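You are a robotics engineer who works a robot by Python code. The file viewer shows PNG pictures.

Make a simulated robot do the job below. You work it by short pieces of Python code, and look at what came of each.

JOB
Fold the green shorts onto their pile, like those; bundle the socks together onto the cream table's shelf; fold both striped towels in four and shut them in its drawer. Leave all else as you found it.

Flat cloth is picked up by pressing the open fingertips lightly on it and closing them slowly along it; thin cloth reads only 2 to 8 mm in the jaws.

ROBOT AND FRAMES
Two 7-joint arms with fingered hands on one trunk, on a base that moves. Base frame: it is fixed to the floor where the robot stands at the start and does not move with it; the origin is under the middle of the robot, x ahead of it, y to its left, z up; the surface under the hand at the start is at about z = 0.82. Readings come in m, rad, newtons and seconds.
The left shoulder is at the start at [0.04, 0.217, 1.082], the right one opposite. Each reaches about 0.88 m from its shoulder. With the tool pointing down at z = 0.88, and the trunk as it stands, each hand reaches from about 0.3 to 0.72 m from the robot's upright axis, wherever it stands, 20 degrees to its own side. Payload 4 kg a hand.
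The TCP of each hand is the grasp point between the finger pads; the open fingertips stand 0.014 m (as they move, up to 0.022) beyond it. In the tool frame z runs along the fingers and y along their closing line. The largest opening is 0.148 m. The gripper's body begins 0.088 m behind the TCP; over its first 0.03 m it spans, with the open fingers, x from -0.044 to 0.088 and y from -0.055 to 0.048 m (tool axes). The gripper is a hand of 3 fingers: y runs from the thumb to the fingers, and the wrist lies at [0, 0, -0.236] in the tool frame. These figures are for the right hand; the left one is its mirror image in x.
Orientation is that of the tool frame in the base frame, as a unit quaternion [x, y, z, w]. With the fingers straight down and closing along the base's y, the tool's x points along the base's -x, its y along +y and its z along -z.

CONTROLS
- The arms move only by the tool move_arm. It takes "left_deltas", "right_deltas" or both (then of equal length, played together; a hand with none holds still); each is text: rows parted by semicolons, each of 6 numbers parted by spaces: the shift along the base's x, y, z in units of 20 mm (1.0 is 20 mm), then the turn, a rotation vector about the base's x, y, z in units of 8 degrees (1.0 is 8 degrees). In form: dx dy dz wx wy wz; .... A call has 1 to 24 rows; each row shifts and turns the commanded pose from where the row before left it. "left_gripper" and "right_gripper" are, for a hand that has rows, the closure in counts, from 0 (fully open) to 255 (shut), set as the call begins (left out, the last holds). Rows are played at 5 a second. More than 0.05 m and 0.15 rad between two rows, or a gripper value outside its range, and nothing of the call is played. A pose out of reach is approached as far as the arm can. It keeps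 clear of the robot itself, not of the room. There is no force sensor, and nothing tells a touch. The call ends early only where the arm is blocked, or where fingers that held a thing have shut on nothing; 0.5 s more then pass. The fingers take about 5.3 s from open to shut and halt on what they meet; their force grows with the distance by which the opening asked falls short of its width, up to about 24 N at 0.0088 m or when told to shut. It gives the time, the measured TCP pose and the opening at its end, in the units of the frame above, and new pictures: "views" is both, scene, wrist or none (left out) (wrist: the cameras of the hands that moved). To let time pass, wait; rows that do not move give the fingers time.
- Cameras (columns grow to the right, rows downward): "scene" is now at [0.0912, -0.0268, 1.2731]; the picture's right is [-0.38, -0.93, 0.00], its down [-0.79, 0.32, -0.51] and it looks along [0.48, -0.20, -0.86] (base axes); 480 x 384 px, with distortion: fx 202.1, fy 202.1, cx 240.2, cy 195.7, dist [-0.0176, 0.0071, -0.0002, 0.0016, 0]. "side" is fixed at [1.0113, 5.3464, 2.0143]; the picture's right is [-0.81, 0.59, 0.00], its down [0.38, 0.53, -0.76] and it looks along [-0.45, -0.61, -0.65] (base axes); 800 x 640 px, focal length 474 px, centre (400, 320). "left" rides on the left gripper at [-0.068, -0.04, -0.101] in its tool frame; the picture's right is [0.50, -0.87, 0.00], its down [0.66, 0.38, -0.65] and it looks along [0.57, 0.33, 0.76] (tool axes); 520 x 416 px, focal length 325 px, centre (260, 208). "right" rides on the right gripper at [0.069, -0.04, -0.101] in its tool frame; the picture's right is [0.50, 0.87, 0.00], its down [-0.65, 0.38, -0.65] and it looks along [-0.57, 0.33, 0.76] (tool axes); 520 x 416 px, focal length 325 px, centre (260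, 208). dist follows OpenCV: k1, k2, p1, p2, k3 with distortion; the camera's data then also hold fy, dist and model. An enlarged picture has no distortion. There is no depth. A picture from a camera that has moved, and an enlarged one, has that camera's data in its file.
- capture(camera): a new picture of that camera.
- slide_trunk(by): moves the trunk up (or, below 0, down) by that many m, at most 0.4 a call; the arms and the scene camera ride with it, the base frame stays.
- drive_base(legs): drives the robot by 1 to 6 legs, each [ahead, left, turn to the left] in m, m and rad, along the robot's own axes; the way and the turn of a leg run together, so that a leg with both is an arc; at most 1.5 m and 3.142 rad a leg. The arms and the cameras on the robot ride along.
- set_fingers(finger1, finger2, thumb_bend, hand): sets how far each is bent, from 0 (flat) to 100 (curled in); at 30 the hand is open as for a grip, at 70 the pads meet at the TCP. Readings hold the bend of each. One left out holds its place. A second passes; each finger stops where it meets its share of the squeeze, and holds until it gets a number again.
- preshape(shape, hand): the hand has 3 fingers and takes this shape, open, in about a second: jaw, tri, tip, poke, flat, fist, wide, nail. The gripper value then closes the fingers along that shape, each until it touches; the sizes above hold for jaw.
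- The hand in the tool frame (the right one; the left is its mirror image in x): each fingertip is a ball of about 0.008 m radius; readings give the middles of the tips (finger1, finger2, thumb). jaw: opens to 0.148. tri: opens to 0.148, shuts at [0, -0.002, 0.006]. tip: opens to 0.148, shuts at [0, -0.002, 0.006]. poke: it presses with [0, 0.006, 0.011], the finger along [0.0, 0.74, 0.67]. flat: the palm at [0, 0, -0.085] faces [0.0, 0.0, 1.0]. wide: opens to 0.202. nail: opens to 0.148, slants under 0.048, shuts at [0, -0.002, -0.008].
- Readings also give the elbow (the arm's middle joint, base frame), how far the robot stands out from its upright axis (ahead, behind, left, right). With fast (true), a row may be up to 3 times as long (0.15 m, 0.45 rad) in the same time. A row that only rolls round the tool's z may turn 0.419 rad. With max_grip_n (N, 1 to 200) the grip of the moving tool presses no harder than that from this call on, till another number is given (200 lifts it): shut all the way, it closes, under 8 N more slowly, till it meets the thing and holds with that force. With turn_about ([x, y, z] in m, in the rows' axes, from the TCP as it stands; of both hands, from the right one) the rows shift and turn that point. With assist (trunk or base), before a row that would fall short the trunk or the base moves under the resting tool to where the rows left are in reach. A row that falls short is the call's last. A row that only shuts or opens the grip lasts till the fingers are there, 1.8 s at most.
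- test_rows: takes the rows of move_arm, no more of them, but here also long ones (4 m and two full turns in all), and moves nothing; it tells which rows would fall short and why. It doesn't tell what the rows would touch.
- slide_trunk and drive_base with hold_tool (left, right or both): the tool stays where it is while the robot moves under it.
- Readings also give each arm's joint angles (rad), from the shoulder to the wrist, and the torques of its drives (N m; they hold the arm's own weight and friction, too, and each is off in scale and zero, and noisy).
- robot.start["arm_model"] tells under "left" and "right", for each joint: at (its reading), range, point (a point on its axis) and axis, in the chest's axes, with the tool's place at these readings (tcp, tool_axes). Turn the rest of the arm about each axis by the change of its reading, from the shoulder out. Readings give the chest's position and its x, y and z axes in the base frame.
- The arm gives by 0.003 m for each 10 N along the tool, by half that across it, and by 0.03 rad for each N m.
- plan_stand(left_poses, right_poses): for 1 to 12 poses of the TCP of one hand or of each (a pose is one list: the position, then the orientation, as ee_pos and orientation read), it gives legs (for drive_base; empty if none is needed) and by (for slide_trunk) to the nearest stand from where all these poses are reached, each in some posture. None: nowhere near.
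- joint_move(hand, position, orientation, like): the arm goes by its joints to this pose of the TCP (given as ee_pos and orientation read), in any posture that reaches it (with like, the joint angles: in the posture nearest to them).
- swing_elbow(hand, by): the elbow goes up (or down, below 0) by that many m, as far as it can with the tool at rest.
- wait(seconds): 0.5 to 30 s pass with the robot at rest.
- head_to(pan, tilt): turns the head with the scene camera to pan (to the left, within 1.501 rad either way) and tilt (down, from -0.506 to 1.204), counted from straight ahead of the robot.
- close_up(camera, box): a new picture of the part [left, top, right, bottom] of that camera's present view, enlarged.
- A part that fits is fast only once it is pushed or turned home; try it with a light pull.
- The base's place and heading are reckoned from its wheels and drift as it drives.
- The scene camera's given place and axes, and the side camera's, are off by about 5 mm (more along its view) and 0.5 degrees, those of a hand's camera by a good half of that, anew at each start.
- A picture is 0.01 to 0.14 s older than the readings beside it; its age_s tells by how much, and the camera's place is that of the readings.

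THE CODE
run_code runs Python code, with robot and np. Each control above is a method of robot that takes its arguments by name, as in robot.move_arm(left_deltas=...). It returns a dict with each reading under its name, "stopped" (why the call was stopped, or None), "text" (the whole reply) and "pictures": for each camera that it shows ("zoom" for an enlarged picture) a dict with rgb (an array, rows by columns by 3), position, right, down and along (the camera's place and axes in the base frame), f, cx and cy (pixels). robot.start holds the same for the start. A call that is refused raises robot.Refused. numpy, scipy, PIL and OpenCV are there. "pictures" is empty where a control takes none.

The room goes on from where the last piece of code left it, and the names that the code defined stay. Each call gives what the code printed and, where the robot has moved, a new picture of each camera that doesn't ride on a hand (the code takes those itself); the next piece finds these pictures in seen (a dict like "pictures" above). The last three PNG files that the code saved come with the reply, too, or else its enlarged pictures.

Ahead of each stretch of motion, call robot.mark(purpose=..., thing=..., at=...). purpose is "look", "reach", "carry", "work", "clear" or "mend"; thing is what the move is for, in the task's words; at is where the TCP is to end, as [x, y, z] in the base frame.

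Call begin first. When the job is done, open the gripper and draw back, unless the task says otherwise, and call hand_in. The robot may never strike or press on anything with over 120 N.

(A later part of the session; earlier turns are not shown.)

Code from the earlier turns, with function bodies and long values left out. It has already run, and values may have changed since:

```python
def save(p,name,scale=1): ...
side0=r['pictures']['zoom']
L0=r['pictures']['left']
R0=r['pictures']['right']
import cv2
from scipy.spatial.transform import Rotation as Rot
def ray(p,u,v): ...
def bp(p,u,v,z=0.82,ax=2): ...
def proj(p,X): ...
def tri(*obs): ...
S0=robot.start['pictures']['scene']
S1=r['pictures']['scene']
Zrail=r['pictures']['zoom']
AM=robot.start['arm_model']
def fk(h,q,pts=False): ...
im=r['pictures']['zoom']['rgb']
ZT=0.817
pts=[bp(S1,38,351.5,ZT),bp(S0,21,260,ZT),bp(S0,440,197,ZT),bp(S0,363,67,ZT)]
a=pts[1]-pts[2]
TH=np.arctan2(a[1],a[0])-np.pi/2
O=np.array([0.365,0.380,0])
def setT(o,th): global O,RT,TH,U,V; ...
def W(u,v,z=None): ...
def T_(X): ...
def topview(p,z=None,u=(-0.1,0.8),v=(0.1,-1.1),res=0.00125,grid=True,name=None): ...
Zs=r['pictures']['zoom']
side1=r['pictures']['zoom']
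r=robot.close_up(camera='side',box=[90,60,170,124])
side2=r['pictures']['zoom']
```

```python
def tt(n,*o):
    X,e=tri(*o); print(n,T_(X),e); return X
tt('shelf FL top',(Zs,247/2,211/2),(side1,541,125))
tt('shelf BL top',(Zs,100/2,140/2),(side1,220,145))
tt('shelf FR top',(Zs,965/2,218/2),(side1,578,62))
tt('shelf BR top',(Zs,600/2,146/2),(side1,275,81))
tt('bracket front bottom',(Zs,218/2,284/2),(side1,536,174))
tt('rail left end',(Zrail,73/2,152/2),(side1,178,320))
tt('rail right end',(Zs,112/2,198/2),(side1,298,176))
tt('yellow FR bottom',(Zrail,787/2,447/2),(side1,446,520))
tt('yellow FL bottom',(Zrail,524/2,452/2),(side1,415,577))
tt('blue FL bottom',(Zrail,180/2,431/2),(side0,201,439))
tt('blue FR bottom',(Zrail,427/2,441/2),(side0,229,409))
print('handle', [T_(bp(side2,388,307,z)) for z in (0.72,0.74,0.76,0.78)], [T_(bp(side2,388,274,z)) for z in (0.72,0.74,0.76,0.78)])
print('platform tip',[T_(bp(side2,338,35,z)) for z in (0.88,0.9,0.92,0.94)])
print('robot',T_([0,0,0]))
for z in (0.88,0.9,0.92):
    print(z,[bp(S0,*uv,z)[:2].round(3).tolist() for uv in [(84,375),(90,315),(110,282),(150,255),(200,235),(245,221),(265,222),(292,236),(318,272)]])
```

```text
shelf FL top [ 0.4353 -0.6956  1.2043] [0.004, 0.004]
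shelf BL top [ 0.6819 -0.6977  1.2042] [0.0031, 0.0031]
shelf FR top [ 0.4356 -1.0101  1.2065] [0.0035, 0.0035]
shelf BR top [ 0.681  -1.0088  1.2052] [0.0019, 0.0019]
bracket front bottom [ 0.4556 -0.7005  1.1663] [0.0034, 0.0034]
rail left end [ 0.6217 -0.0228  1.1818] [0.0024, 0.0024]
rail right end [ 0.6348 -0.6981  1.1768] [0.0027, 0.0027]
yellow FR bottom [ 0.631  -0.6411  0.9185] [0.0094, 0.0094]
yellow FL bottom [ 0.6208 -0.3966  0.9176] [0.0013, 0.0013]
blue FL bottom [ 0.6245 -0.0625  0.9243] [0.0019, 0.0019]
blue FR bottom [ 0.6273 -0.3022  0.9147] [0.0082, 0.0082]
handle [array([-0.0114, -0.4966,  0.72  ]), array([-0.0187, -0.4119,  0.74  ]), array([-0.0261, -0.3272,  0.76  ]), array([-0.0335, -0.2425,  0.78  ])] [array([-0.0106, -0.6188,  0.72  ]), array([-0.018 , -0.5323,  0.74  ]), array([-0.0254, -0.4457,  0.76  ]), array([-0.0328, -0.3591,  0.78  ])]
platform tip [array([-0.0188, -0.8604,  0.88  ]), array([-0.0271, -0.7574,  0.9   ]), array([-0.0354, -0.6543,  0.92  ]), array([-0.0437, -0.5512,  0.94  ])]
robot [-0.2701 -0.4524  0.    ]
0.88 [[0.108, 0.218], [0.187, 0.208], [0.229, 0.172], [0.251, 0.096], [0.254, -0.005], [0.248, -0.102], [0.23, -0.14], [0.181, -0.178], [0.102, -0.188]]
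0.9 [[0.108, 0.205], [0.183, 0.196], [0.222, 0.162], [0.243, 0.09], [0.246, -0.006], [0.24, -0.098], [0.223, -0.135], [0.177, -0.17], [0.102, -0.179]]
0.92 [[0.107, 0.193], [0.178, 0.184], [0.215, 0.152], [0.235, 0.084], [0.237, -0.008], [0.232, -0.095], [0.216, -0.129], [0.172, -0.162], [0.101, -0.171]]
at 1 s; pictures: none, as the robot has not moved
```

```python
from scipy.optimize import least_squares
for uv in [(338,35),(365,100),(378,150),(393,190),(407,225),(421,275),(438,320),(451,360),(465,400),(480,445),(492,485),(508,525),(535,610)]:
    o,d=ray(side2,*uv); ot=T_(o); dt=RT.T@d; X=ot+dt*(-0.52-ot[1])/dt[1]; print(X[[0,2]].round(3),end=' ')
print()
RNG={h:np.array(AM[h]['range']) for h in AM}
def Rz(a): return Rot.from_rotvec([0,0,a]).as_matrix()
RD=np.diag([-1.,1,-1])
def tool(yaw,tilt=0,tdir=0):
    """degrees, table frame. yaw 0: fingers at +v, thumb at -v. tilt: tool z leans toward direction tdir (0=+u, 90=+v)"""
    a=np.radians(tdir); ax=np.array([np.sin(a),-np.cos(a),0])
    return RT@Rot.from_rotvec(ax*np.radians(tilt)).as_matrix()@Rz(np.radians(yaw))@RD
def chest_of(stand,zc=1.0808):
    u,v,th=stand; R=Rz(TH+np.radians(th)); return W(u,v,zc)+R@np.array([0.0065,0,0]), R@Rot.from_rotvec([0,0.0051,0]).as_matrix()
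def ik(h,p,R,chest,q0,w=0.003,el=None):
    c,Rc=chest; pl=Rc.T@(p-c); Rl=Rc.T@R; lo,hi=RNG[h][:,0]+0.02,RNG[h][:,1]-0.02
    q0=np.clip(q0,lo+1e-4,hi-1e-4)
    def f(q):
        T,A,P=fk(h,q,True); r=[T-pl,0.25*Rot.from_matrix(A@Rl.T).as_rotvec(),w*(q-q0)]
        if el is not None: r.append(0.02*(P[3]-el))
        return np.concatenate(r)
    s=least_squares(f,q0,bounds=(lo,hi),max_nfev=60); r=f(s.x)
    return s.x,np.linalg.norm(r[:3]),np.linalg.norm(r[3:6])*4
def caps(h,q,chest):
    c,Rc=chest; T,A,P=fk(h,q,True); g=lambda x:c+Rc@x; sx=1 if h=='right' else -1
    cam=T+A@np.array([0.069*sx,-0.04,-0.101])
    return [(g(P[1]),g(P[3]),0.065),(g(P[3]),g(P[5]),0.055),(g(P[5]),g(T-A[:,2]*0.09),0.06),(g(T-A[:,2]*0.07),g(T-A[:,2]*0.03),0.04),(g(cam),g(cam),0.025)]
def segd(a,b,c,d):
    s=np.linspace(0,1,12)[:,None]; return np.linalg.norm((a+s*(b-a))[:,None]-(c+s*(d-c))[None],axis=2).min()
def gap(ql,qr,chest): return min(segd(a,b,c,d)-r1-r2 for a,b,r1 in caps('left',ql,chest) for c,d,r2 in caps('right',qr,chest))
def allsol(h,p,R,chest,n=14,el=None):
    rg=np.random.default_rng(0); out=[]; s=1 if h=='left' else -1
    el=np.array([0.25,0.42*s,0.0]) if el is None else el
    for i in range(n):
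        q0=rg.uniform(RNG[h][:,0],RNG[h][:,1])*0.7; q0[0]=1.3;q0[1]=0.4;q0[3]=1.2
        q,e1,e2=ik(h,p,R,chest,q0,w=1e-5,el=el)
        if e1<0.002 and e2<0.02 and not any(np.abs(q-o).max()<0.3 for o in out): out.append(q)
    return out
ch=chest_of((-0.27,-0.10,13))
for yaw in (0,180):
  for h,p,R in [('left',W(0.10,-0.02,0.84),tool(yaw)),('right',W(0.455,-0.125,0.84),tool(yaw-20,10,10))]:
    for q in allsol(h,p,R,ch): print('start',yaw,h,q.round(2),fk(h,q,True)[2][3].round(2))
ch=chest_of((-0.28,-0.58,13))
for yaw in (0,180):
  for h,p,R in [('left',W(0.10,-0.63,0.85),tool(yaw,10,-90)),('right',W(0.455,-0.53,0.85),tool(yaw+20,35,20))]:
    for q in allsol(h,p,R,ch): print('end',yaw,h,q.round(2),fk(h,q,True)[2][3].round(2))
```

```text
[-0.046  0.946] [-0.05   0.891] [-0.047  0.848] [-0.048  0.814] [-0.049  0.783] [-0.047  0.739] [-0.048  0.699] [-0.048  0.663] [-0.048  0.626] [-0.047  0.585] [-0.046  0.547] [-0.048  0.509] [-0.046  0.428] 
start 0 left [ 1.56  0.24 -1.58  2.   -2.2   1.91 -0.65] [ 0.4   0.27 -0.  ]
start 0 left [ 1.56  0.24 -1.58  2.    2.17 -1.91 -2.56] [ 0.4   0.27 -0.  ]
start 0 left [ 2.26 -0.09 -2.41  2.    2.35 -0.7   2.98] [0.33 0.16 0.22]
start 0 right [ 1.56  0.28 -1.58  0.77  1.99 -1.68  0.01] [ 0.39 -0.29 -0.  ]
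start 0 right [ 1.83 -0.24  2.55  0.76 -2.08 -1.22 -0.89] [ 0.39 -0.15  0.07]
start 0 right [ 1.28  0.13 -0.55  0.77  1.32 -2.19  0.05] [ 0.39 -0.25 -0.08]
start 0 right [ 1.56  0.28 -1.58  0.77 -2.18  1.68  2.13] [ 0.39 -0.29 -0.  ]
start 0 right [ 1.45  0.27 -1.26  0.77  1.79 -1.86  0.06] [ 0.39 -0.28 -0.03]
start 0 right [ 1.27  0.11 -0.49  0.77  2.84  2.21  1.62] [ 0.39 -0.24 -0.08]
start 180 left [ 1.56  0.24 -1.58  2.   -2.2   1.91  2.5 ] [ 0.4   0.27 -0.  ]
start 180 left [ 1.56  0.24 -1.58  2.    2.17 -1.91  0.58] [ 0.4   0.27 -0.  ]
start 180 right [ 1.26  0.11 -0.49  0.77  2.84  2.21 -1.52] [ 0.39 -0.24 -0.08]
start 180 right [ 1.56  0.28 -1.58  0.77 -2.18  1.68 -1.01] [ 0.39 -0.29 -0.  ]
start 180 right [ 1.83 -0.24  2.55  0.76 -2.08 -1.22  2.25] [ 0.39 -0.15  0.07]
start 180 right [ 1.83 -0.24  2.55  0.76  0.38  1.22 -1.57] [ 0.39 -0.15  0.07]
start 180 right [ 1.23 -0.08  0.07  0.76  0.72 -2.29  2.98] [ 0.39 -0.19 -0.09]
end 0 left [ 1.57 -0.01 -1.57  1.8  -2.09  1.68 -0.49] [0.4  0.18 0.  ]
end 0 left [ 1.57 -0.01 -1.57  1.8   2.08 -1.68 -2.62] [0.4  0.18 0.  ]
end 0 left [ 2.2  -0.24 -2.24  1.8   2.48 -0.69  2.98] [0.33 0.11 0.19]
end 0 right [ 1.02  0.08 -0.45  1.24  2.84  1.9   1.26] [ 0.36 -0.23 -0.16]
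end 0 right [ 1.53  0.38 -1.63  1.25 -2.39  1.25  2.11] [ 0.38 -0.32 -0.01]
end 0 right [ 1.49  0.38 -1.55  1.25  1.42 -1.3  -0.35] [ 0.38 -0.32 -0.03]
end 180 left [ 1.57 -0.01 -1.57  1.8   2.08 -1.68  0.53] [0.4  0.18 0.  ]
end 180 left [ 1.57 -0.01 -1.57  1.8  -2.09  1.68  2.65] [0.4  0.18 0.  ]
end 180 right [ 1.53  0.38 -1.63  1.25  1.44 -1.25  2.8 ] [ 0.38 -0.32 -0.01]
end 180 right [ 1.53  0.38 -1.63  1.25 -2.39  1.25 -1.03] [ 0.38 -0.32 -0.01]
end 180 right [ 1.02  0.08 -0.45  1.25  2.84  1.9  -1.89] [ 0.36 -0.23 -0.16]
end 180 right [ 1.33  0.36 -1.24  1.25  1.31 -1.5   2.75] [ 0.38 -0.32 -0.07]
at 1 s; pictures: none, as the robot has not moved
```

```python
ST=dict(robot.start)
def chest_now(): return np.array(ST['chest position']), np.array(ST['chest axes']).T
ch=chest_now(); print(ch)
q0=np.array(ST['right_joint angles']); ql=np.array(ST['left_joint angles'])
DV=0.35
pB=W(0.44,-0.125-DV,0.93); RB=tool(160,10,10)
qB,e1,e2=ik('right',pB,RB,ch,np.array([1.56,0.28,-1.58,0.77,-2.18,1.68,-1.01]),w=1e-4,el=np.array([0.25,-0.42,0.1])); print(pB,qB,e1,e2)
pA=W(0.11,-0.02-DV,0.92); qA,e1,e2=ik('left',pA,tool(0),ch,ql,w=1e-4,el=np.array([0.25,0.42,0.05])); print(pA,qA,e1,e2)
for s in np.linspace(0,1,11):
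    q=q0+s*(qB-q0); T,A,P=fk('right',q,True); g=lambda x:ch[0]+ch[1]@x
    print(round(s,1),T_(g(T)).round(2),(ch[1]@A[:,2]).round(2),'el',g(P[3]).round(2),'gap',round(gap(ql,q,ch),3),round(gap(qA,q,ch),3))
```

```text
(array([ 0.0055, -0.0004,  1.0808]), array([[ 1.    ,  0.    ,  0.0051],
       [ 0.    ,  1.    , -0.0004],
       [-0.0051,  0.0004,  1.    ]]))
[ 0.6868 -0.1819  0.93  ] [ 1.8144  0.287  -1.8878  0.8455 -1.8368  1.6773 -0.9758] 0.00010435841323585475 0.0003893051958902359
[ 0.3889 -0.0053  0.92  ] [ 1.7854  0.2401 -1.5772  1.9376 -1.9531  1.8645 -0.6974] 6.734263303221667e-05 0.00025386649629888594
0.0 [ 0.24 -0.7   0.88] [ 0.01 -0.   -1.  ] el [ 0.38 -0.1   1.01] gap 0.041 -0.026
0.1 [ 0.22 -0.76  1.  ] [-0.18 -0.35 -0.92] el [ 0.39 -0.12  1.04] gap 0.046 -0.007
0.2 [ 0.18 -0.78  1.13] [-0.39 -0.61 -0.69] el [ 0.4  -0.14  1.06] gap 0.054 0.01
0.3 [ 0.11 -0.75  1.26] [-0.63 -0.68 -0.37] el [ 0.4  -0.16  1.08] gap 0.064 0.026
0.4 [ 0.04 -0.65  1.35] [-0.86 -0.51 -0.08] el [ 0.4  -0.17  1.1 ] gap 0.076 0.042
0.5 [-0.   -0.51  1.38] [-0.99 -0.15  0.07] el [ 0.4  -0.19  1.11] gap 0.09 0.043
0.6 [-0.   -0.37  1.33] [-0.96  0.27 -0.01] el [ 0.4  -0.2   1.12] gap 0.083 0.038
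0.7 [ 0.06 -0.27  1.22] [-0.76  0.59 -0.28] el [ 0.4  -0.22  1.14] gap 0.052 -0.022
0.8 [ 0.17 -0.25  1.09] [-0.44  0.65 -0.62] el [ 0.4  -0.24  1.14] gap -0.069 0.013
0.9 [ 0.31 -0.32  0.98] [-0.09  0.43 -0.9 ] el [ 0.4  -0.27  1.15] gap -0.024 0.08
1.0 [ 0.44 -0.48  0.93] [ 0.17 -0.01 -0.98] el [ 0.39 -0.29  1.16] gap 0.091 0.149
at 1 s; pictures: none, as the robot has not moved
```

```python
RB=tool(-20,10,10)
qB,e1,e2=ik('right',pB,RB,ch,np.array([1.56,0.28,-1.58,0.77,1.99,-1.68,0.01]),w=1e-4,el=np.array([0.25,-0.42,0.03])); print(pB,qB,e1,e2)
for s in np.linspace(0,1,11):
    q=q0+s*(qB-q0); T,A,P=fk('right',q,True); g=lambda x:ch[0]+ch[1]@x
    print(round(s,1),T_(g(T)).round(2),(ch[1]@A[:,2]).round(2),'el',g(P[3]).round(2),'gap',round(gap(ql,q,ch),3),round(gap(qA,q,ch),3))
```

```text
[ 0.6868 -0.1819  0.93  ] [ 1.7015  0.3042 -1.567   0.8456  2.1328 -1.8687  0.1417] 9.907399972494061e-05 0.000373518100469653
0.0 [ 0.24 -0.7   0.88] [ 0.01 -0.   -1.  ] el [ 0.38 -0.1   1.01] gap 0.041 -0.026
0.1 [ 0.26 -0.79  1.  ] [-0.03 -0.5  -0.87] el [ 0.39 -0.12  1.03] gap 0.047 -0.006
0.2 [ 0.29 -0.84  1.17] [-0.01 -0.9  -0.44] el [ 0.4  -0.14  1.05] gap 0.056 0.011
0.3 [ 0.3  -0.81  1.37] [ 0.04 -0.98  0.18] el [ 0.4  -0.16  1.07] gap 0.067 0.029
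0.4 [ 0.3  -0.68  1.52] [ 0.1  -0.67  0.73] el [ 0.4  -0.18  1.08] gap 0.08 0.048
0.5 [ 0.29 -0.48  1.58] [ 0.19 -0.09  0.98] el [ 0.41 -0.19  1.09] gap 0.094 0.062
0.6 [ 0.3  -0.3   1.52] [0.32 0.5  0.8 ] el [ 0.41 -0.21  1.1 ] gap 0.091 0.061
0.7 [ 0.34 -0.19  1.36] [0.44 0.85 0.3 ] el [ 0.4  -0.23  1.11] gap 0.08 0.065
0.8 [ 0.39 -0.19  1.18] [ 0.49  0.82 -0.31] el [ 0.4  -0.25  1.12] gap 0.036 0.081
0.9 [ 0.43 -0.3   1.02] [ 0.4   0.47 -0.78] el [ 0.4  -0.27  1.12] gap 0.012 0.111
1.0 [ 0.44 -0.48  0.93] [ 0.17 -0.01 -0.98] el [ 0.39 -0.3   1.13] gap 0.091 0.136
at 1 s; pictures: none, as the robot has not moved
```

```python
r=robot.close_up(camera='side',box=[100,90,220,186]); side3=r['pictures']['zoom']
im=side3['rgb'].copy()
for z,col in ((0.0,(255,0,0)),(0.15,(0,255,255)),(0.25,(255,0,255))):
    a=np.linspace(0,2*np.pi,60); P=proj(side3,np.stack([0.28*np.cos(a),0.28*np.sin(a),z+0*a],1))
    for x,y in P: cv2.circle(im,(int(x),int(y)),1,col,-1)
for v in (0,-1.02):
    for x,y in proj(side3,[W(0,v,z) for z in np.linspace(0,0.82,30)]): cv2.circle(im,(int(x),int(y)),1,(0,255,0),-1)
save(im,'a.png',1.3)
```

```text
at 1 s; pictures: a.png
```

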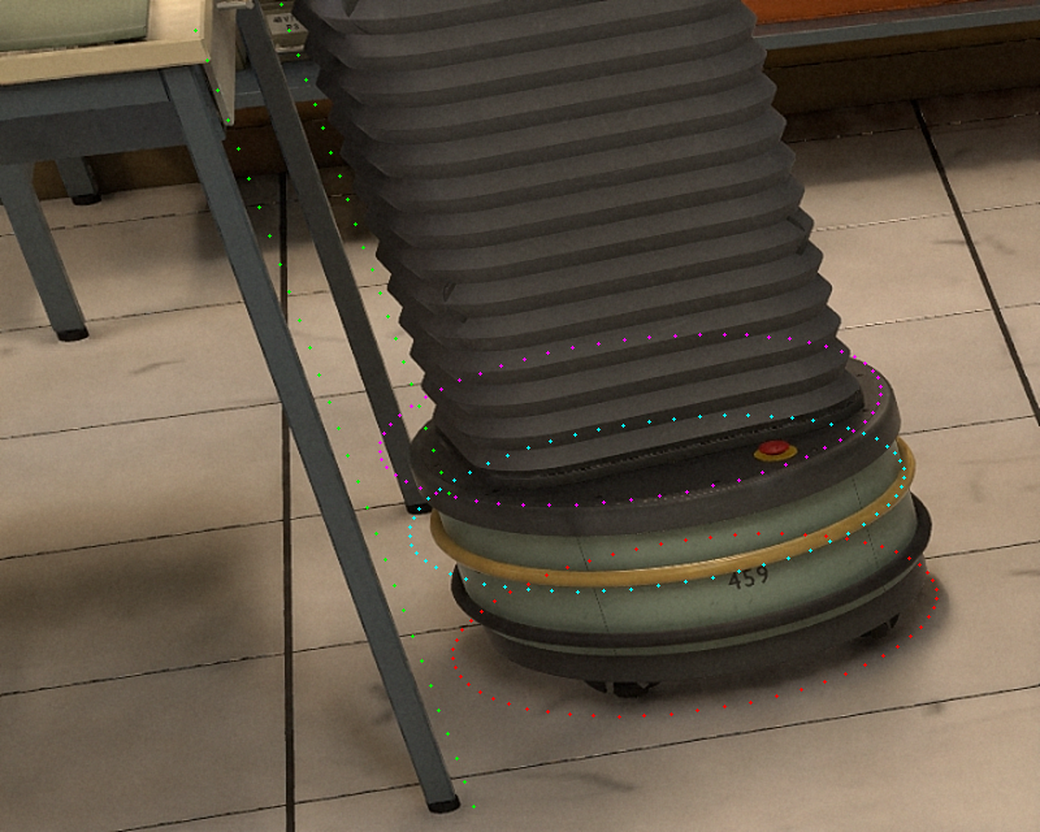

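```python
LOG=[]; TIPS=[]
def upd(r,show=True):
    for k,v in r.items():
        if k not in ('pictures','text'): ST[k]=v
    LOG.append({k:v for k,v in r.items() if k not in ('pictures','text')})
    if r.get('stopped'): print('STOPPED:',r['stopped'])
    if show: brief()
    return r
def brief():
    for h in ('left','right'):
        R=RT.T@Rot.from_quat(ST[h+'_orientation']).as_matrix()
        print(h[0].upper(),'T',T_(ST[h+'_ee_pos']).round(4),'z',R[:,2].round(2),'y',R[:,1].round(2),'w',ST[h+'_gripper_width'],'bend',ST[h+'_bend'],'q',np.round(ST[h+'_joint angles'],2))
    print('stand',np.round(stand(),3),'chest z',ST['chest position'][2],'t',ST['time'])
def stand():
    x,y,a=ST['robot x, y, heading']; t=T_([x,y,0]); return (t[0],t[1],np.degrees(a-TH))
def leg(s0,s1):
    a=np.radians(s0[2]); d=np.array([s1[0]-s0[0],s1[1]-s0[1]]); dl=np.array([[np.cos(a),np.sin(a)],[-np.sin(a),np.cos(a)]])@d
    t=np.radians(s1[2]-s0[2])
    if abs(t)>1e-3:
        M=np.array([[np.sin(t),-(1-np.cos(t))],[1-np.cos(t),np.sin(t)]])/t; dl=np.linalg.solve(M,dl)
    return [float(dl[0]),float(dl[1]),float(t)]
def cap(c): return robot.capture(camera=c)['pictures'][c]
def zoom(c,box): return robot.close_up(camera=c,box=[int(b) for b in box])['pictures']['zoom']
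robot.mark(purpose='reach',thing='green shorts',at=W(0.11,-0.02,0.92).tolist())
upd(robot.slide_trunk(by=0.11))
L1=cap('left'); R1=cap('right'); S2=cap('scene')
s=stand(); r=upd(robot.drive_base(legs=[leg(s,(-0.275,-0.10,s[2]))])); print(r['text'][:300])
save(L1,'a.png',1.5); save(R1,'b.png',1.5); S3=r['pictures']['scene']; topview(S3,name='c.png');
```

```text
L T [ 0.2399 -0.3413  0.9487] z [-0. -0. -1.] y [-0.23  0.97  0.  ] w 0.1479 bend [30.0, 30.0, 30.0] q [ 1.64  0.17 -1.69  1.44 -2.04  1.77 -0.85]
R T [ 0.2401 -0.7018  0.9889] z [-0. -0. -1.] y [-0.23  0.97  0.  ] w 0.1479 bend [30.0, 30.0, 30.0] q [ 1.34 -0.39  1.13  1.93  0.61  2.59 -0.96]
stand [-0.272 -0.451 12.954] chest z 1.1902 t 3.3
L T [ 0.238  -0.0032  0.9497] z [-0. -0. -1.] y [-0.22  0.97 -0.  ] w 0.1479 bend [30.0, 30.0, 30.0] q [ 1.64  0.17 -1.69  1.44 -2.04  1.77 -0.86]
R T [ 0.2369 -0.3635  0.9906] z [-0. -0. -1.] y [-0.22  0.98 -0.  ] w 0.1479 bend [30.0, 30.0, 30.0] q [ 1.34 -0.39  1.13  1.93  0.61  2.59 -0.96]
stand [-0.275 -0.113 13.068] chest z 1.1901 t 6.1
time: 6.1
left_ee_pos: [0.5962, 0.3233, 0.9497]
left_orientation: [0.001, 1.0, 0.0, -0.001]
left_gripper_width: 0.1479
left_shape: jaw
left_bend: [30.0, 30.0, 30.0]
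left_fingertips: [[-0.0713, 0.0414, 0.0063], [0.0719, 0.0411, 0.0059], [-0.0003, -0.0814, 0.0061]]
left_joint angles: [1.644, 0.169, -1
at 6 s; pictures: scene, side, a.png, b.png, c.png
```

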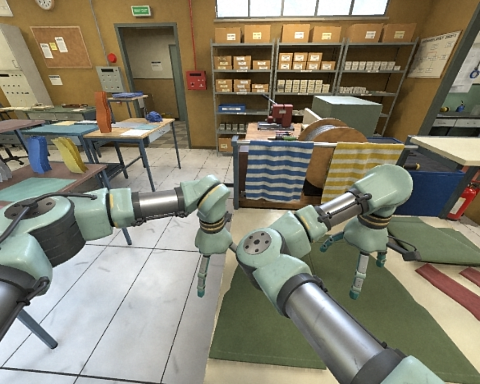

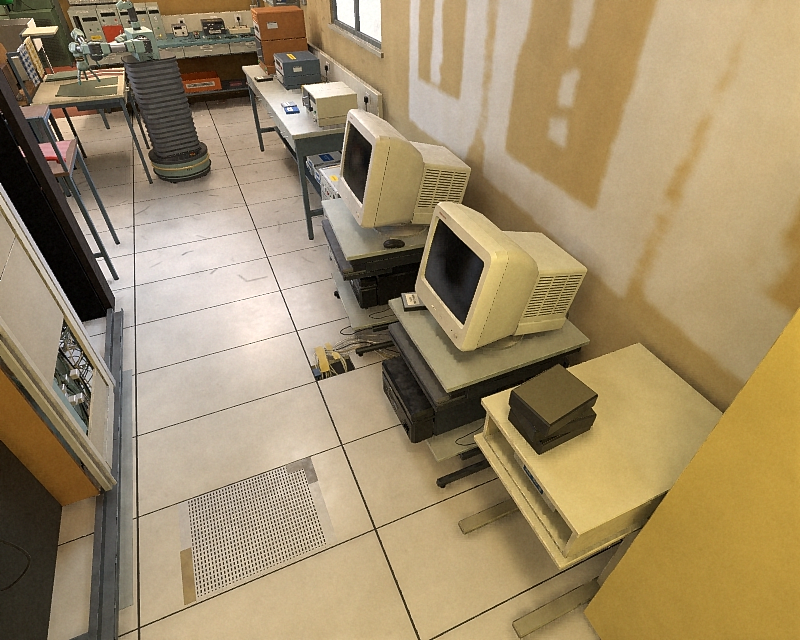

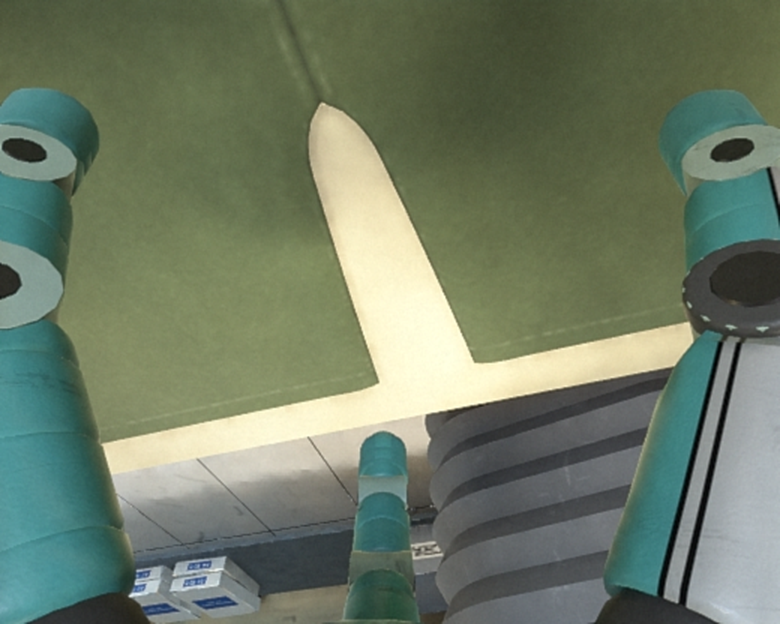

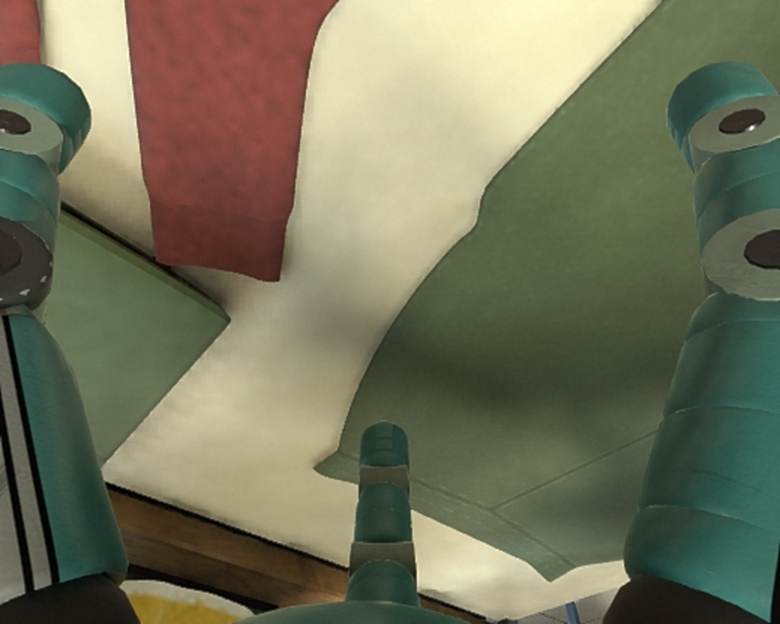

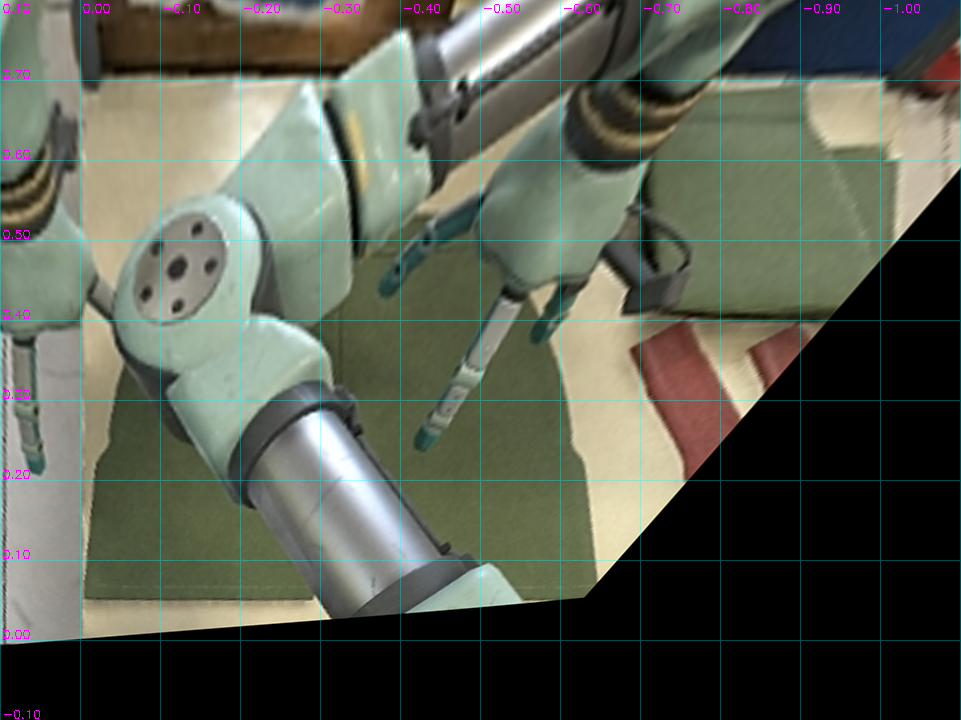

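```python
k=1.5
def px(x,y,k): return ((x+0.5)/k-0.5,(y+0.5)/k-0.5)
tt('crotch',(L0,*px(283,228,k)),(L1,*px(323,102,k)))
tt('hem inner',(L0,*px(503,518,k)),(L1,*px(474,362,k)))
tt('sock cuff L',(R0,*px(245,409,k)),(R1,*px(280,281,k)))
tt('waist R',(R0,*px(300,583,k)),(R1,*px(313,468,k)))
tt('notch',(R0,*px(512,345,k)),(R1,*px(478,222,k)))
tt('pile corner',(R0,*px(178,460,k)),(R1,*px(231,320,k)))
# table front edge in L0 and L1 as a check of the height
for z in (0.812,0.817,0.822,0.827):
    print(z,[T_(bp(L0,*px(*uv,k),z))[:2].round(4) for uv in [(140,601),(340,578),(610,540)]],[T_(bp(L1,*px(*uv,k),z))[:2].round(4) for uv in [(110,474),(400,417),(680,366)]])
Z=zoom('scene',[370,200,480,288]); save(Z,'a.png',2); Zp=Z
L2=cap('left'); save(L2,'b.png',1.5)
Z=zoom('side',[30,50,130,130]); save(Z,'c.png',1.3)
```

```text
crotch [ 0.256  -0.3151  0.823 ] [0.0, 0.0]
hem inner [ 0.069  -0.3488  0.8231] [0.0003, 0.0003]
sock cuff L [ 0.3779 -0.6744  0.8267] [0.0004, 0.0004]
waist R [ 0.5533 -0.5141  0.8222] [0.0011, 0.0011]
notch [ 0.2569 -0.6113  0.8269] [0.0004, 0.0004]
pile corner [ 0.4156 -0.6854  0.8436] [0.0001, 0.0001]
0.812 [array([-0.0029, -0.0781]), array([-0.0059, -0.2314]), array([ 0.0005, -0.4041])] [array([ 0.0071, -0.0043]), array([ 0.0113, -0.2798]), array([ 0.0099, -0.4876])]
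0.817 [array([ 0.0094, -0.0892]), array([ 0.0065, -0.2366]), array([ 0.0126, -0.4025])] [array([ 0.0136, -0.0119]), array([ 0.0177, -0.2816]), array([ 0.0164, -0.485 ])]
0.822 [array([ 0.0217, -0.1002]), array([ 0.0189, -0.2417]), array([ 0.0248, -0.401 ])] [array([ 0.0201, -0.0195]), array([ 0.0241, -0.2834]), array([ 0.0228, -0.4824])]
0.827 [array([ 0.0339, -0.1113]), array([ 0.0313, -0.2469]), array([ 0.0369, -0.3995])] [array([ 0.0266, -0.0271]), array([ 0.0305, -0.2852]), array([ 0.0293, -0.4798])]
at 6 s; pictures: a.png, b.png, c.png
```

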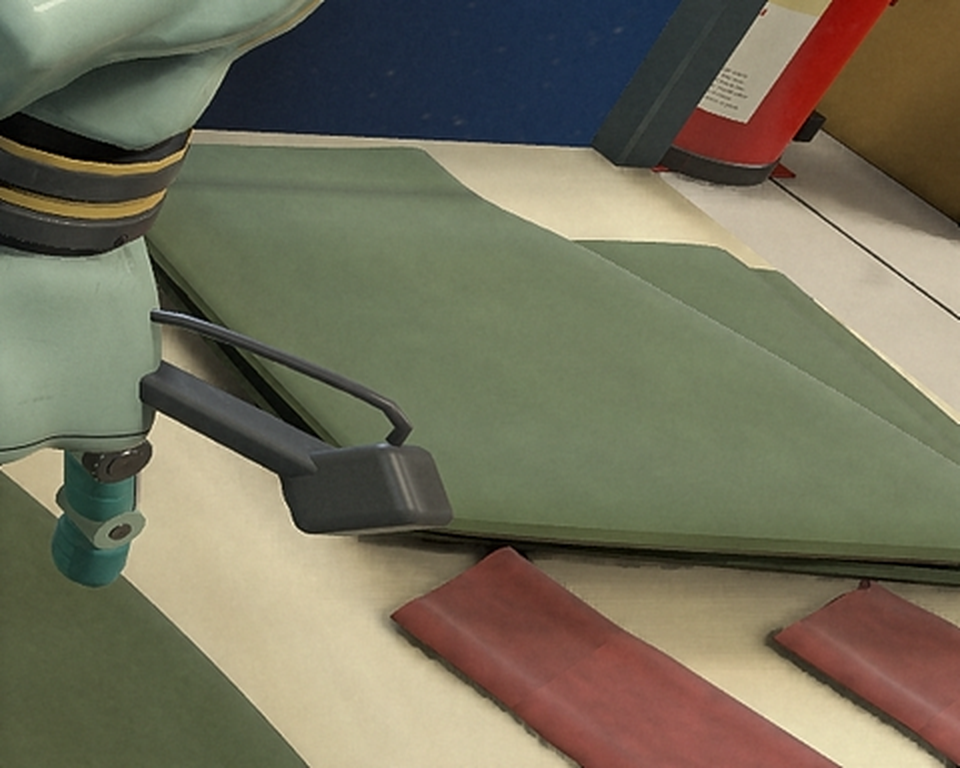

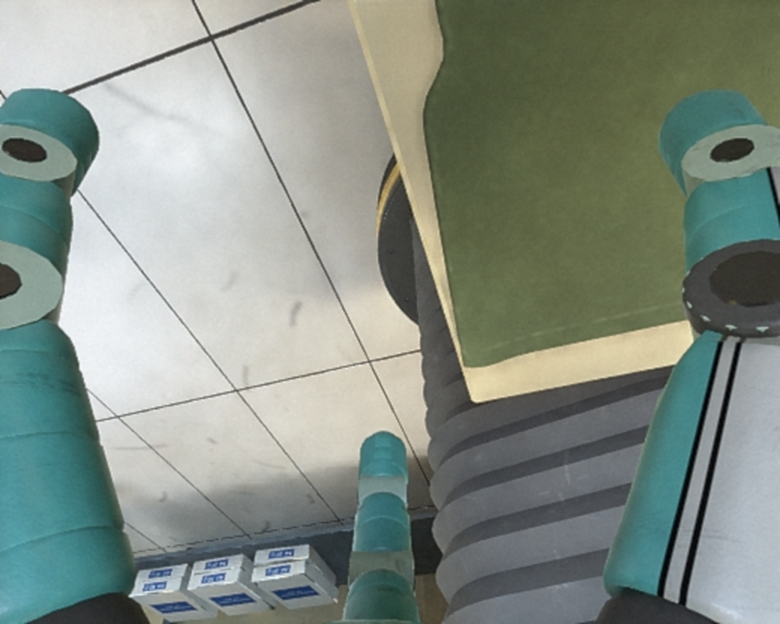

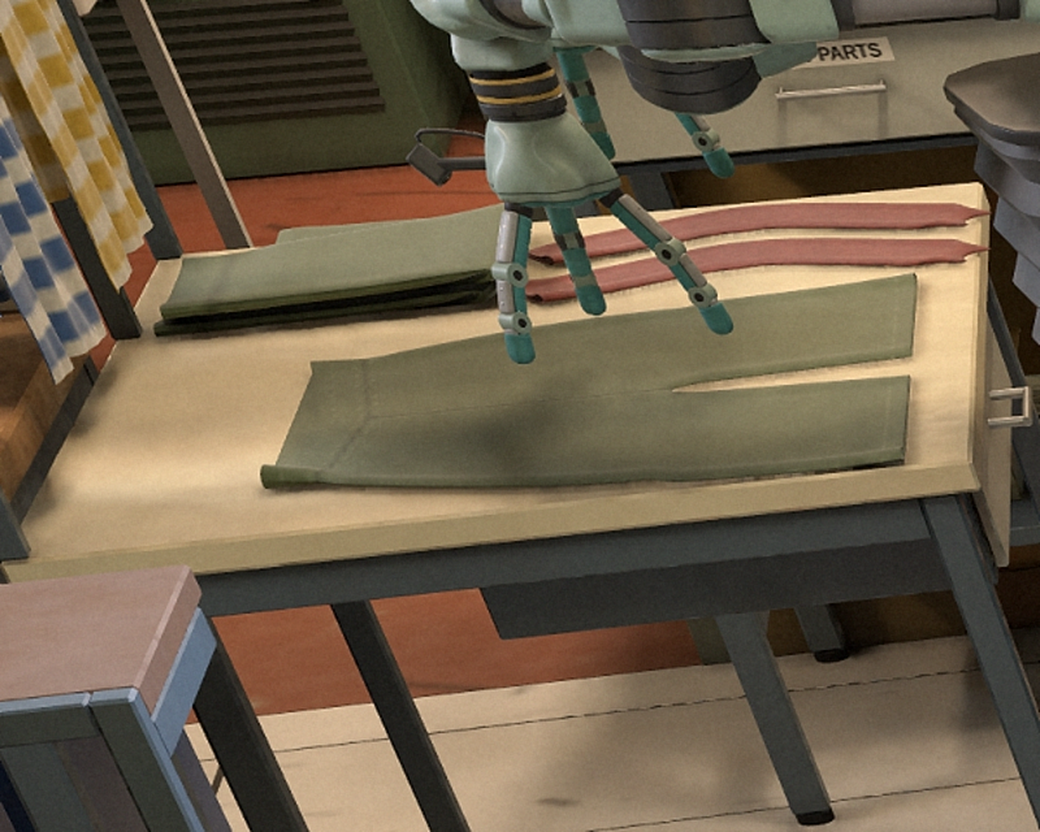

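```python
def tips(h,st=None):
    st=ST if st is None else st
    R=Rot.from_quat(st[h+'_orientation']).as_matrix(); return np.array(st[h+'_ee_pos'])+np.array(st[h+'_fingertips'])@R.T
def mark_pts(p,X,k=1,r=None,col=(255,0,0),im=None):
    if im is None: im=cv2.resize(np.ascontiguousarray(p['rgb']).astype(np.uint8),None,fx=k,fy=k,interpolation=cv2.INTER_CUBIC)
    X=np.atleast_2d(X)
    for x,(a,b) in zip(X,proj(p,X)):
        d=(x-p['position'])@p['along']
        if d<=0.01: continue
        c=(int(round((a+0.5)*k-0.5)),int(round((b+0.5)*k-0.5)))
        if r: cv2.circle(im,c,max(1,int(round(r*p['f']/d*k))),col,1)
        else: cv2.circle(im,c,2,col,-1)
    return im
X=np.vstack([tips('left'),tips('right')])
Zs3=zoom('side',[70,55,110,87]); save(mark_pts(Zs3,X,1,0.008),'a.png')
Zc3=zoom('scene',[190,220,400,388-4]); save(mark_pts(Zc3,X,2,0.008),'b.png')
im1=mark_pts(L2,X[:3],1.5,0.008); R2=cap('right'); im2=mark_pts(R2,X[3:],1.5,0.008); save(np.vstack([im1,im2]),'c.png')
```

```text
at 6 s; pictures: a.png, b.png, c.png
```

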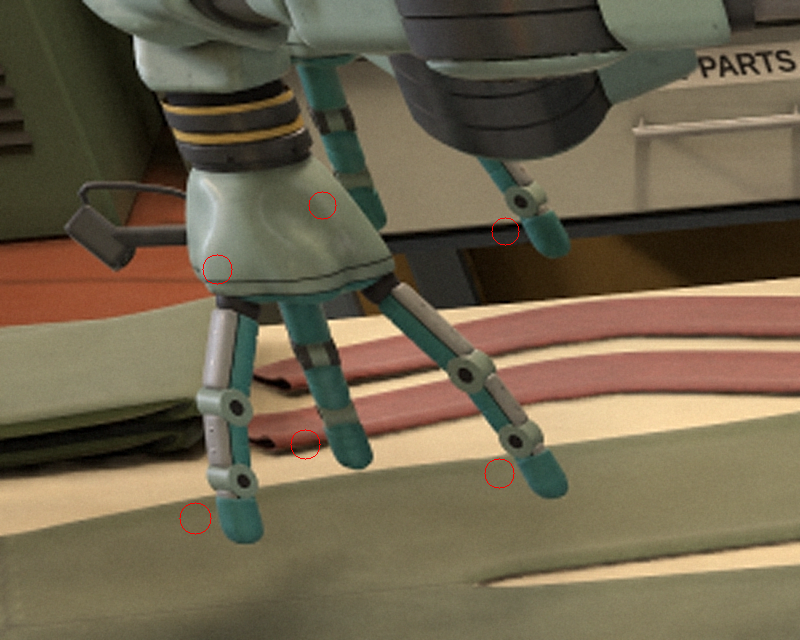

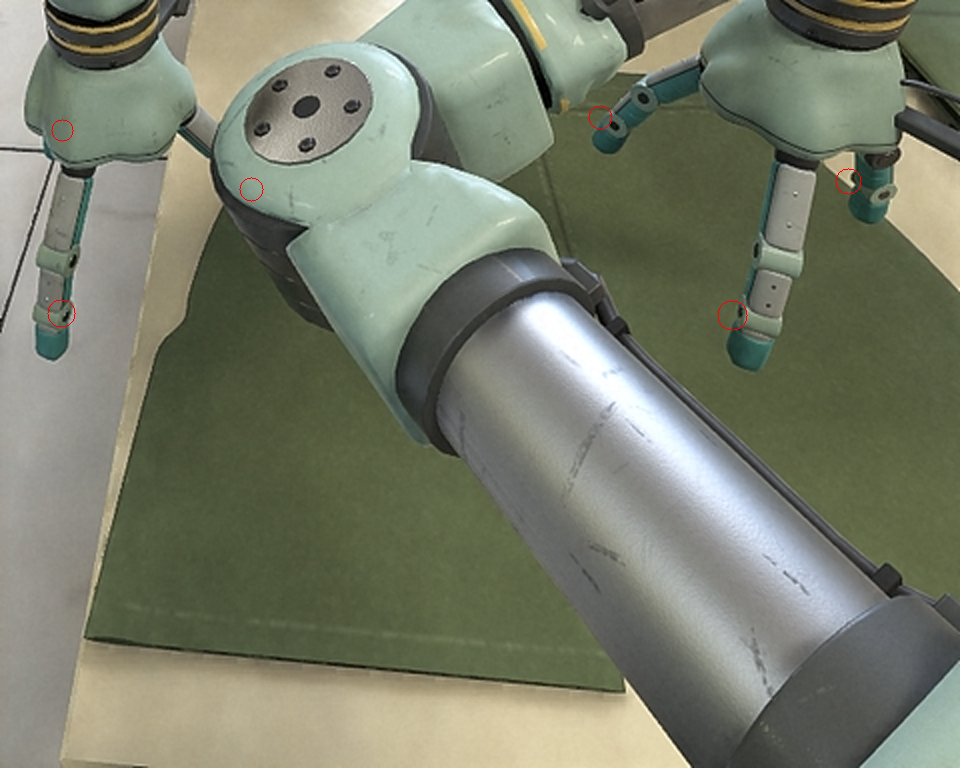

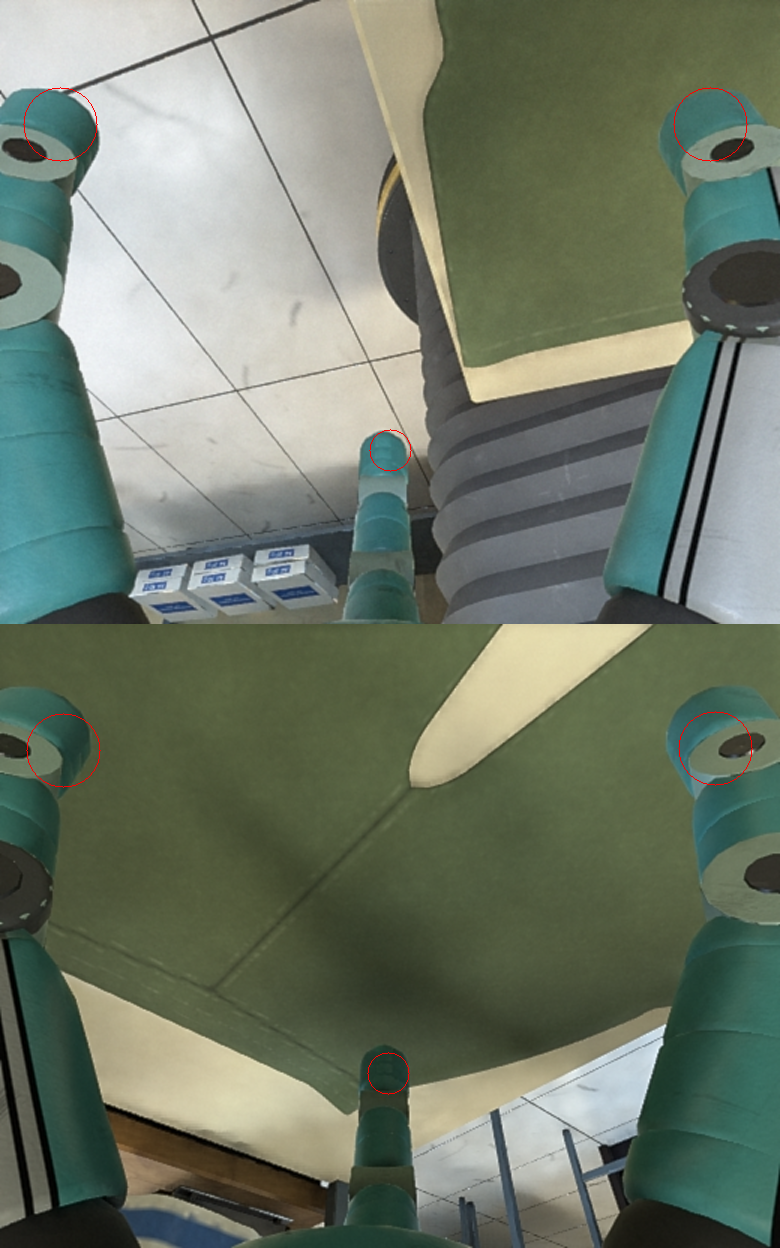

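```python
CAL={c:np.zeros(6) for c in ('scene','side','left','right')}
def corr(p,c,prm=None,od=None):
    x=CAL[c] if prm is None else prm
    R=np.stack([p['right'],p['down'],p['along']],1); u_,_,vt=np.linalg.svd(R); R=u_@vt
    pos=np.array(p['position'])+R@x[3:]; R=R@Rot.from_rotvec(x[:3]).as_matrix()
    if od is not None and c!='side':
        c0=W(-0.275,-0.11,0); pos=c0+Rz(od[2])@(pos-c0)+np.array([od[0],od[1],0]); R=Rz(od[2])@R
    q=dict(p); q.update(position=pos,right=R[:,0],down=R[:,1],along=R[:,2]); return q
PIC=dict(S0=(S0,'scene',1,0),S1=(S1,'scene',2,0),Zc3=(Zc3,'scene',2,1),Zrail=(Zrail,'scene',2,0),Zs=(Zs,'scene',2,0),Zp=(Zp,'scene',2,1),L0=(L0,'left',1.5,0),L1=(L1,'left',1.5,0),L2=(L2,'left',1.5,1),R0=(R0,'right',1.5,0),R1=(R1,'right',1.5,0),R2=(R2,'right',1.5,1),side0=(side0,'side',1,0),side1=(side1,'side',1,0),side2=(side2,'side',1,0),Zs3=(Zs3,'side',1,1))
OBS={'FL':[('S0',21,260),('S1',76,703),('Zc3',62,762),('L2',472,403),('side2',333,346)],
'FR':[('S0',440,197),('side2',343,76)],
'hemL':[('S0',28,237),('S1',113,645),('Zc3',85,637),('L2',465,365),('side2',269,342)],
'hemIL':[('S0',153,220),('S1',355,668),('Zc3',624,692),('L1',379,384),('side2',275,261)],
'hemIR':[('S0',181,214),('S1',416,674),('L1',474,362),('L0',503,518),('side2',278,243)],
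'crotch':[('L0',283,228),('L1',323,102),('R2',411,163),('Zs3',480,584)],
'waistR':[('R0',300,583),('R1',313,468),('S1',542,420),('Zrail',647,594),('side0',343,427)],
'waistL':[('R1',552,581),('R2',348,490),('side0',318,486)],
'junc':[('R1',492,510),('R2',216,367)],
'cuffL':[('R0',245,409),('R1',280,281),('Zp',391,617)],
'cuffR':[('R1',157,263),('Zp',510,547)],
'pileFL':[('R0',178,460),('R1',231,320)],
'shFL':[('Zs',247,211),('side1',541,125)],'shBL':[('Zs',100,140),('side1',220,145)],'shBR':[('Zs',600,146),('side1',275,81)],
'railL':[('Zrail',73,152),('side1',178,320)],'yFL':[('Zrail',524,452),('side1',415,577)],'bFL':[('Zrail',180,431),('side0',201,439)]}
t0l,t0r=tips('left',robot.start),tips('right',robot.start); t1l,t1r=tips('left'),tips('right')
KN=[('Zc3',t1l[1],51,343),('Zc3',t1r[0],749,350),('Zc3',t1r[1],609,137),('Zc3',t1r[2],870,205),('Zs3',t1l[0],240,524),('Zs3',t1l[1],545,478),('Zs3',t1l[2],353,450),('Zs3',t1r[0],548,238),('Zs3',t1r[1],370,212),
('side2',t0l[1],158,246),('side2',t0l[2],42,230),('side2',t0r[0],156,104),('S0',t0l[1],165,183),('S0',t0r[0],306,153),('S0',t0r[1],278,122),('S0',t0r[2],329,126)]
names=list(OBS); X0=np.array([tri(*[(PIC[n][0],*px(x,y,PIC[n][2])) for n,x,y in OBS[k_]])[0] for k_ in names])
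cams=list(CAL)
def res(z):
    cal={c:z[6*i:6*i+6] for i,c in enumerate(cams)}; od=z[24:27]; X=z[27:].reshape(-1,3); out=[]
    P={n:corr(p,c,cal[c],od if a else None) for n,(p,c,k_,a) in PIC.items()}
    def e(n,X_,x,y,s):
        p=P[n]; d=(X_-p['position'])@p['along']; return (proj(p,X_)[0]-px(x,y,PIC[n][2]))/np.hypot(1.0,s*p['f']/d)
    for i,k_ in enumerate(names):
        for n,x,y in OBS[k_]: out+=list(e(n,X[i],x,y,0.0015))
    for n,X_,x,y in KN:
        if PIC[n][3]:
            c0=W(-0.275,-0.11,0); X_=c0+Rz(od[2])@(X_-c0)+np.array([od[0],od[1],0])
        out+=list(e(n,X_,x,y,0.002))
    for c in cams:
        s=0.6 if c in('left','right') else 1
        out+=list(cal[c]/(s*np.array([0.009,0.009,0.009,0.005,0.005,0.01])))
    out+=list(od/np.array([0.005,0.005,0.006]))
    out.append((X[0,2]-X[1,2])/0.001)
    return np.array(out)
s=least_squares(res,np.concatenate([np.zeros(27),X0.ravel()]),loss='soft_l1',x_scale=0.01)
z=s.x; print('rms',np.sqrt(np.mean(res(z)**2)))
for i,c in enumerate(cams): CAL[c]=z[6*i:6*i+6]; print(c,np.degrees(CAL[c][:3]),CAL[c][3:])
print('od',z[24:27]); PT={k_:x for k_,x in zip(names,z[27:].reshape(-1,3))}
for k_ in names: print(k_,T_(PT[k_]))
```

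```text
rms 2.557343377602208
scene [ 0.3147 -0.3301 -0.1875] [ 0.0031 -0.0045  0.0157]
side [ 0.0536 -0.1474 -0.1706] [-0.0001 -0.0009 -0.0009]
left [ 0.1502  0.1311 -0.0374] [ 0.0034 -0.0015  0.0035]
right [-0.0717  0.0948  0.0288] [ 0.0041  0.0003 -0.0002]
od [-0.0014  0.0027  0.0044]
FL [ 0.016  -0.0014  0.8155]
FR [ 0.024  -1.0164  0.8158]
hemL [ 0.0651 -0.0034  0.8227]
hemIL [ 0.0674 -0.2854  0.8208]
hemIR [ 0.0684 -0.3529  0.8198]
crotch [ 0.2541 -0.3187  0.8194]
waistR [ 0.5482 -0.5116  0.8252]
waistL [ 0.5389 -0.1262  0.8354]
junc [ 0.4825 -0.3142  0.8239]
cuffL [ 0.3774 -0.6697  0.8246]
cuffR [ 0.416  -0.7387  0.828 ]
pileFL [ 0.4127 -0.6819  0.8441]
shFL [ 0.4563 -0.695   1.2051]
shBL [ 0.703  -0.6949  1.2056]
shBR [ 0.7039 -1.0066  1.207 ]
railL [ 0.6409 -0.018   1.1867]
yFL [ 0.64   -0.3928  0.9198]
bFL [ 0.6421 -0.0582  0.9262]
at 6 s; pictures: none, as the robot has not moved
```

```python
rr=res(z); lab=[(k_,n) for k_ in names for n,x,y in OBS[k_]]+[('tip',n) for n,*_ in KN]
for i,l in enumerate(lab):
    if np.abs(rr[2*i:2*i+2]).max()>1.8: print(l,rr[2*i:2*i+2].round(1))
im=mark_pts(corr(S0,'scene'),np.vstack([t0l,t0r]+[PT[k_] for k_ in names]),3); save(im[:900],'a.png')
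im=mark_pts(corr(side2,'side'),np.vstack([t0l,t0r]+[PT[k_] for k_ in names]),1); save(im,'b.png')
```

```text
('railL', 'Zrail') [ 0.1 -3.7]
('tip', 'Zs3') [-28.1  16.3]
('tip', 'S0') [-1.4  2.1]
at 6 s; pictures: a.png, b.png
```

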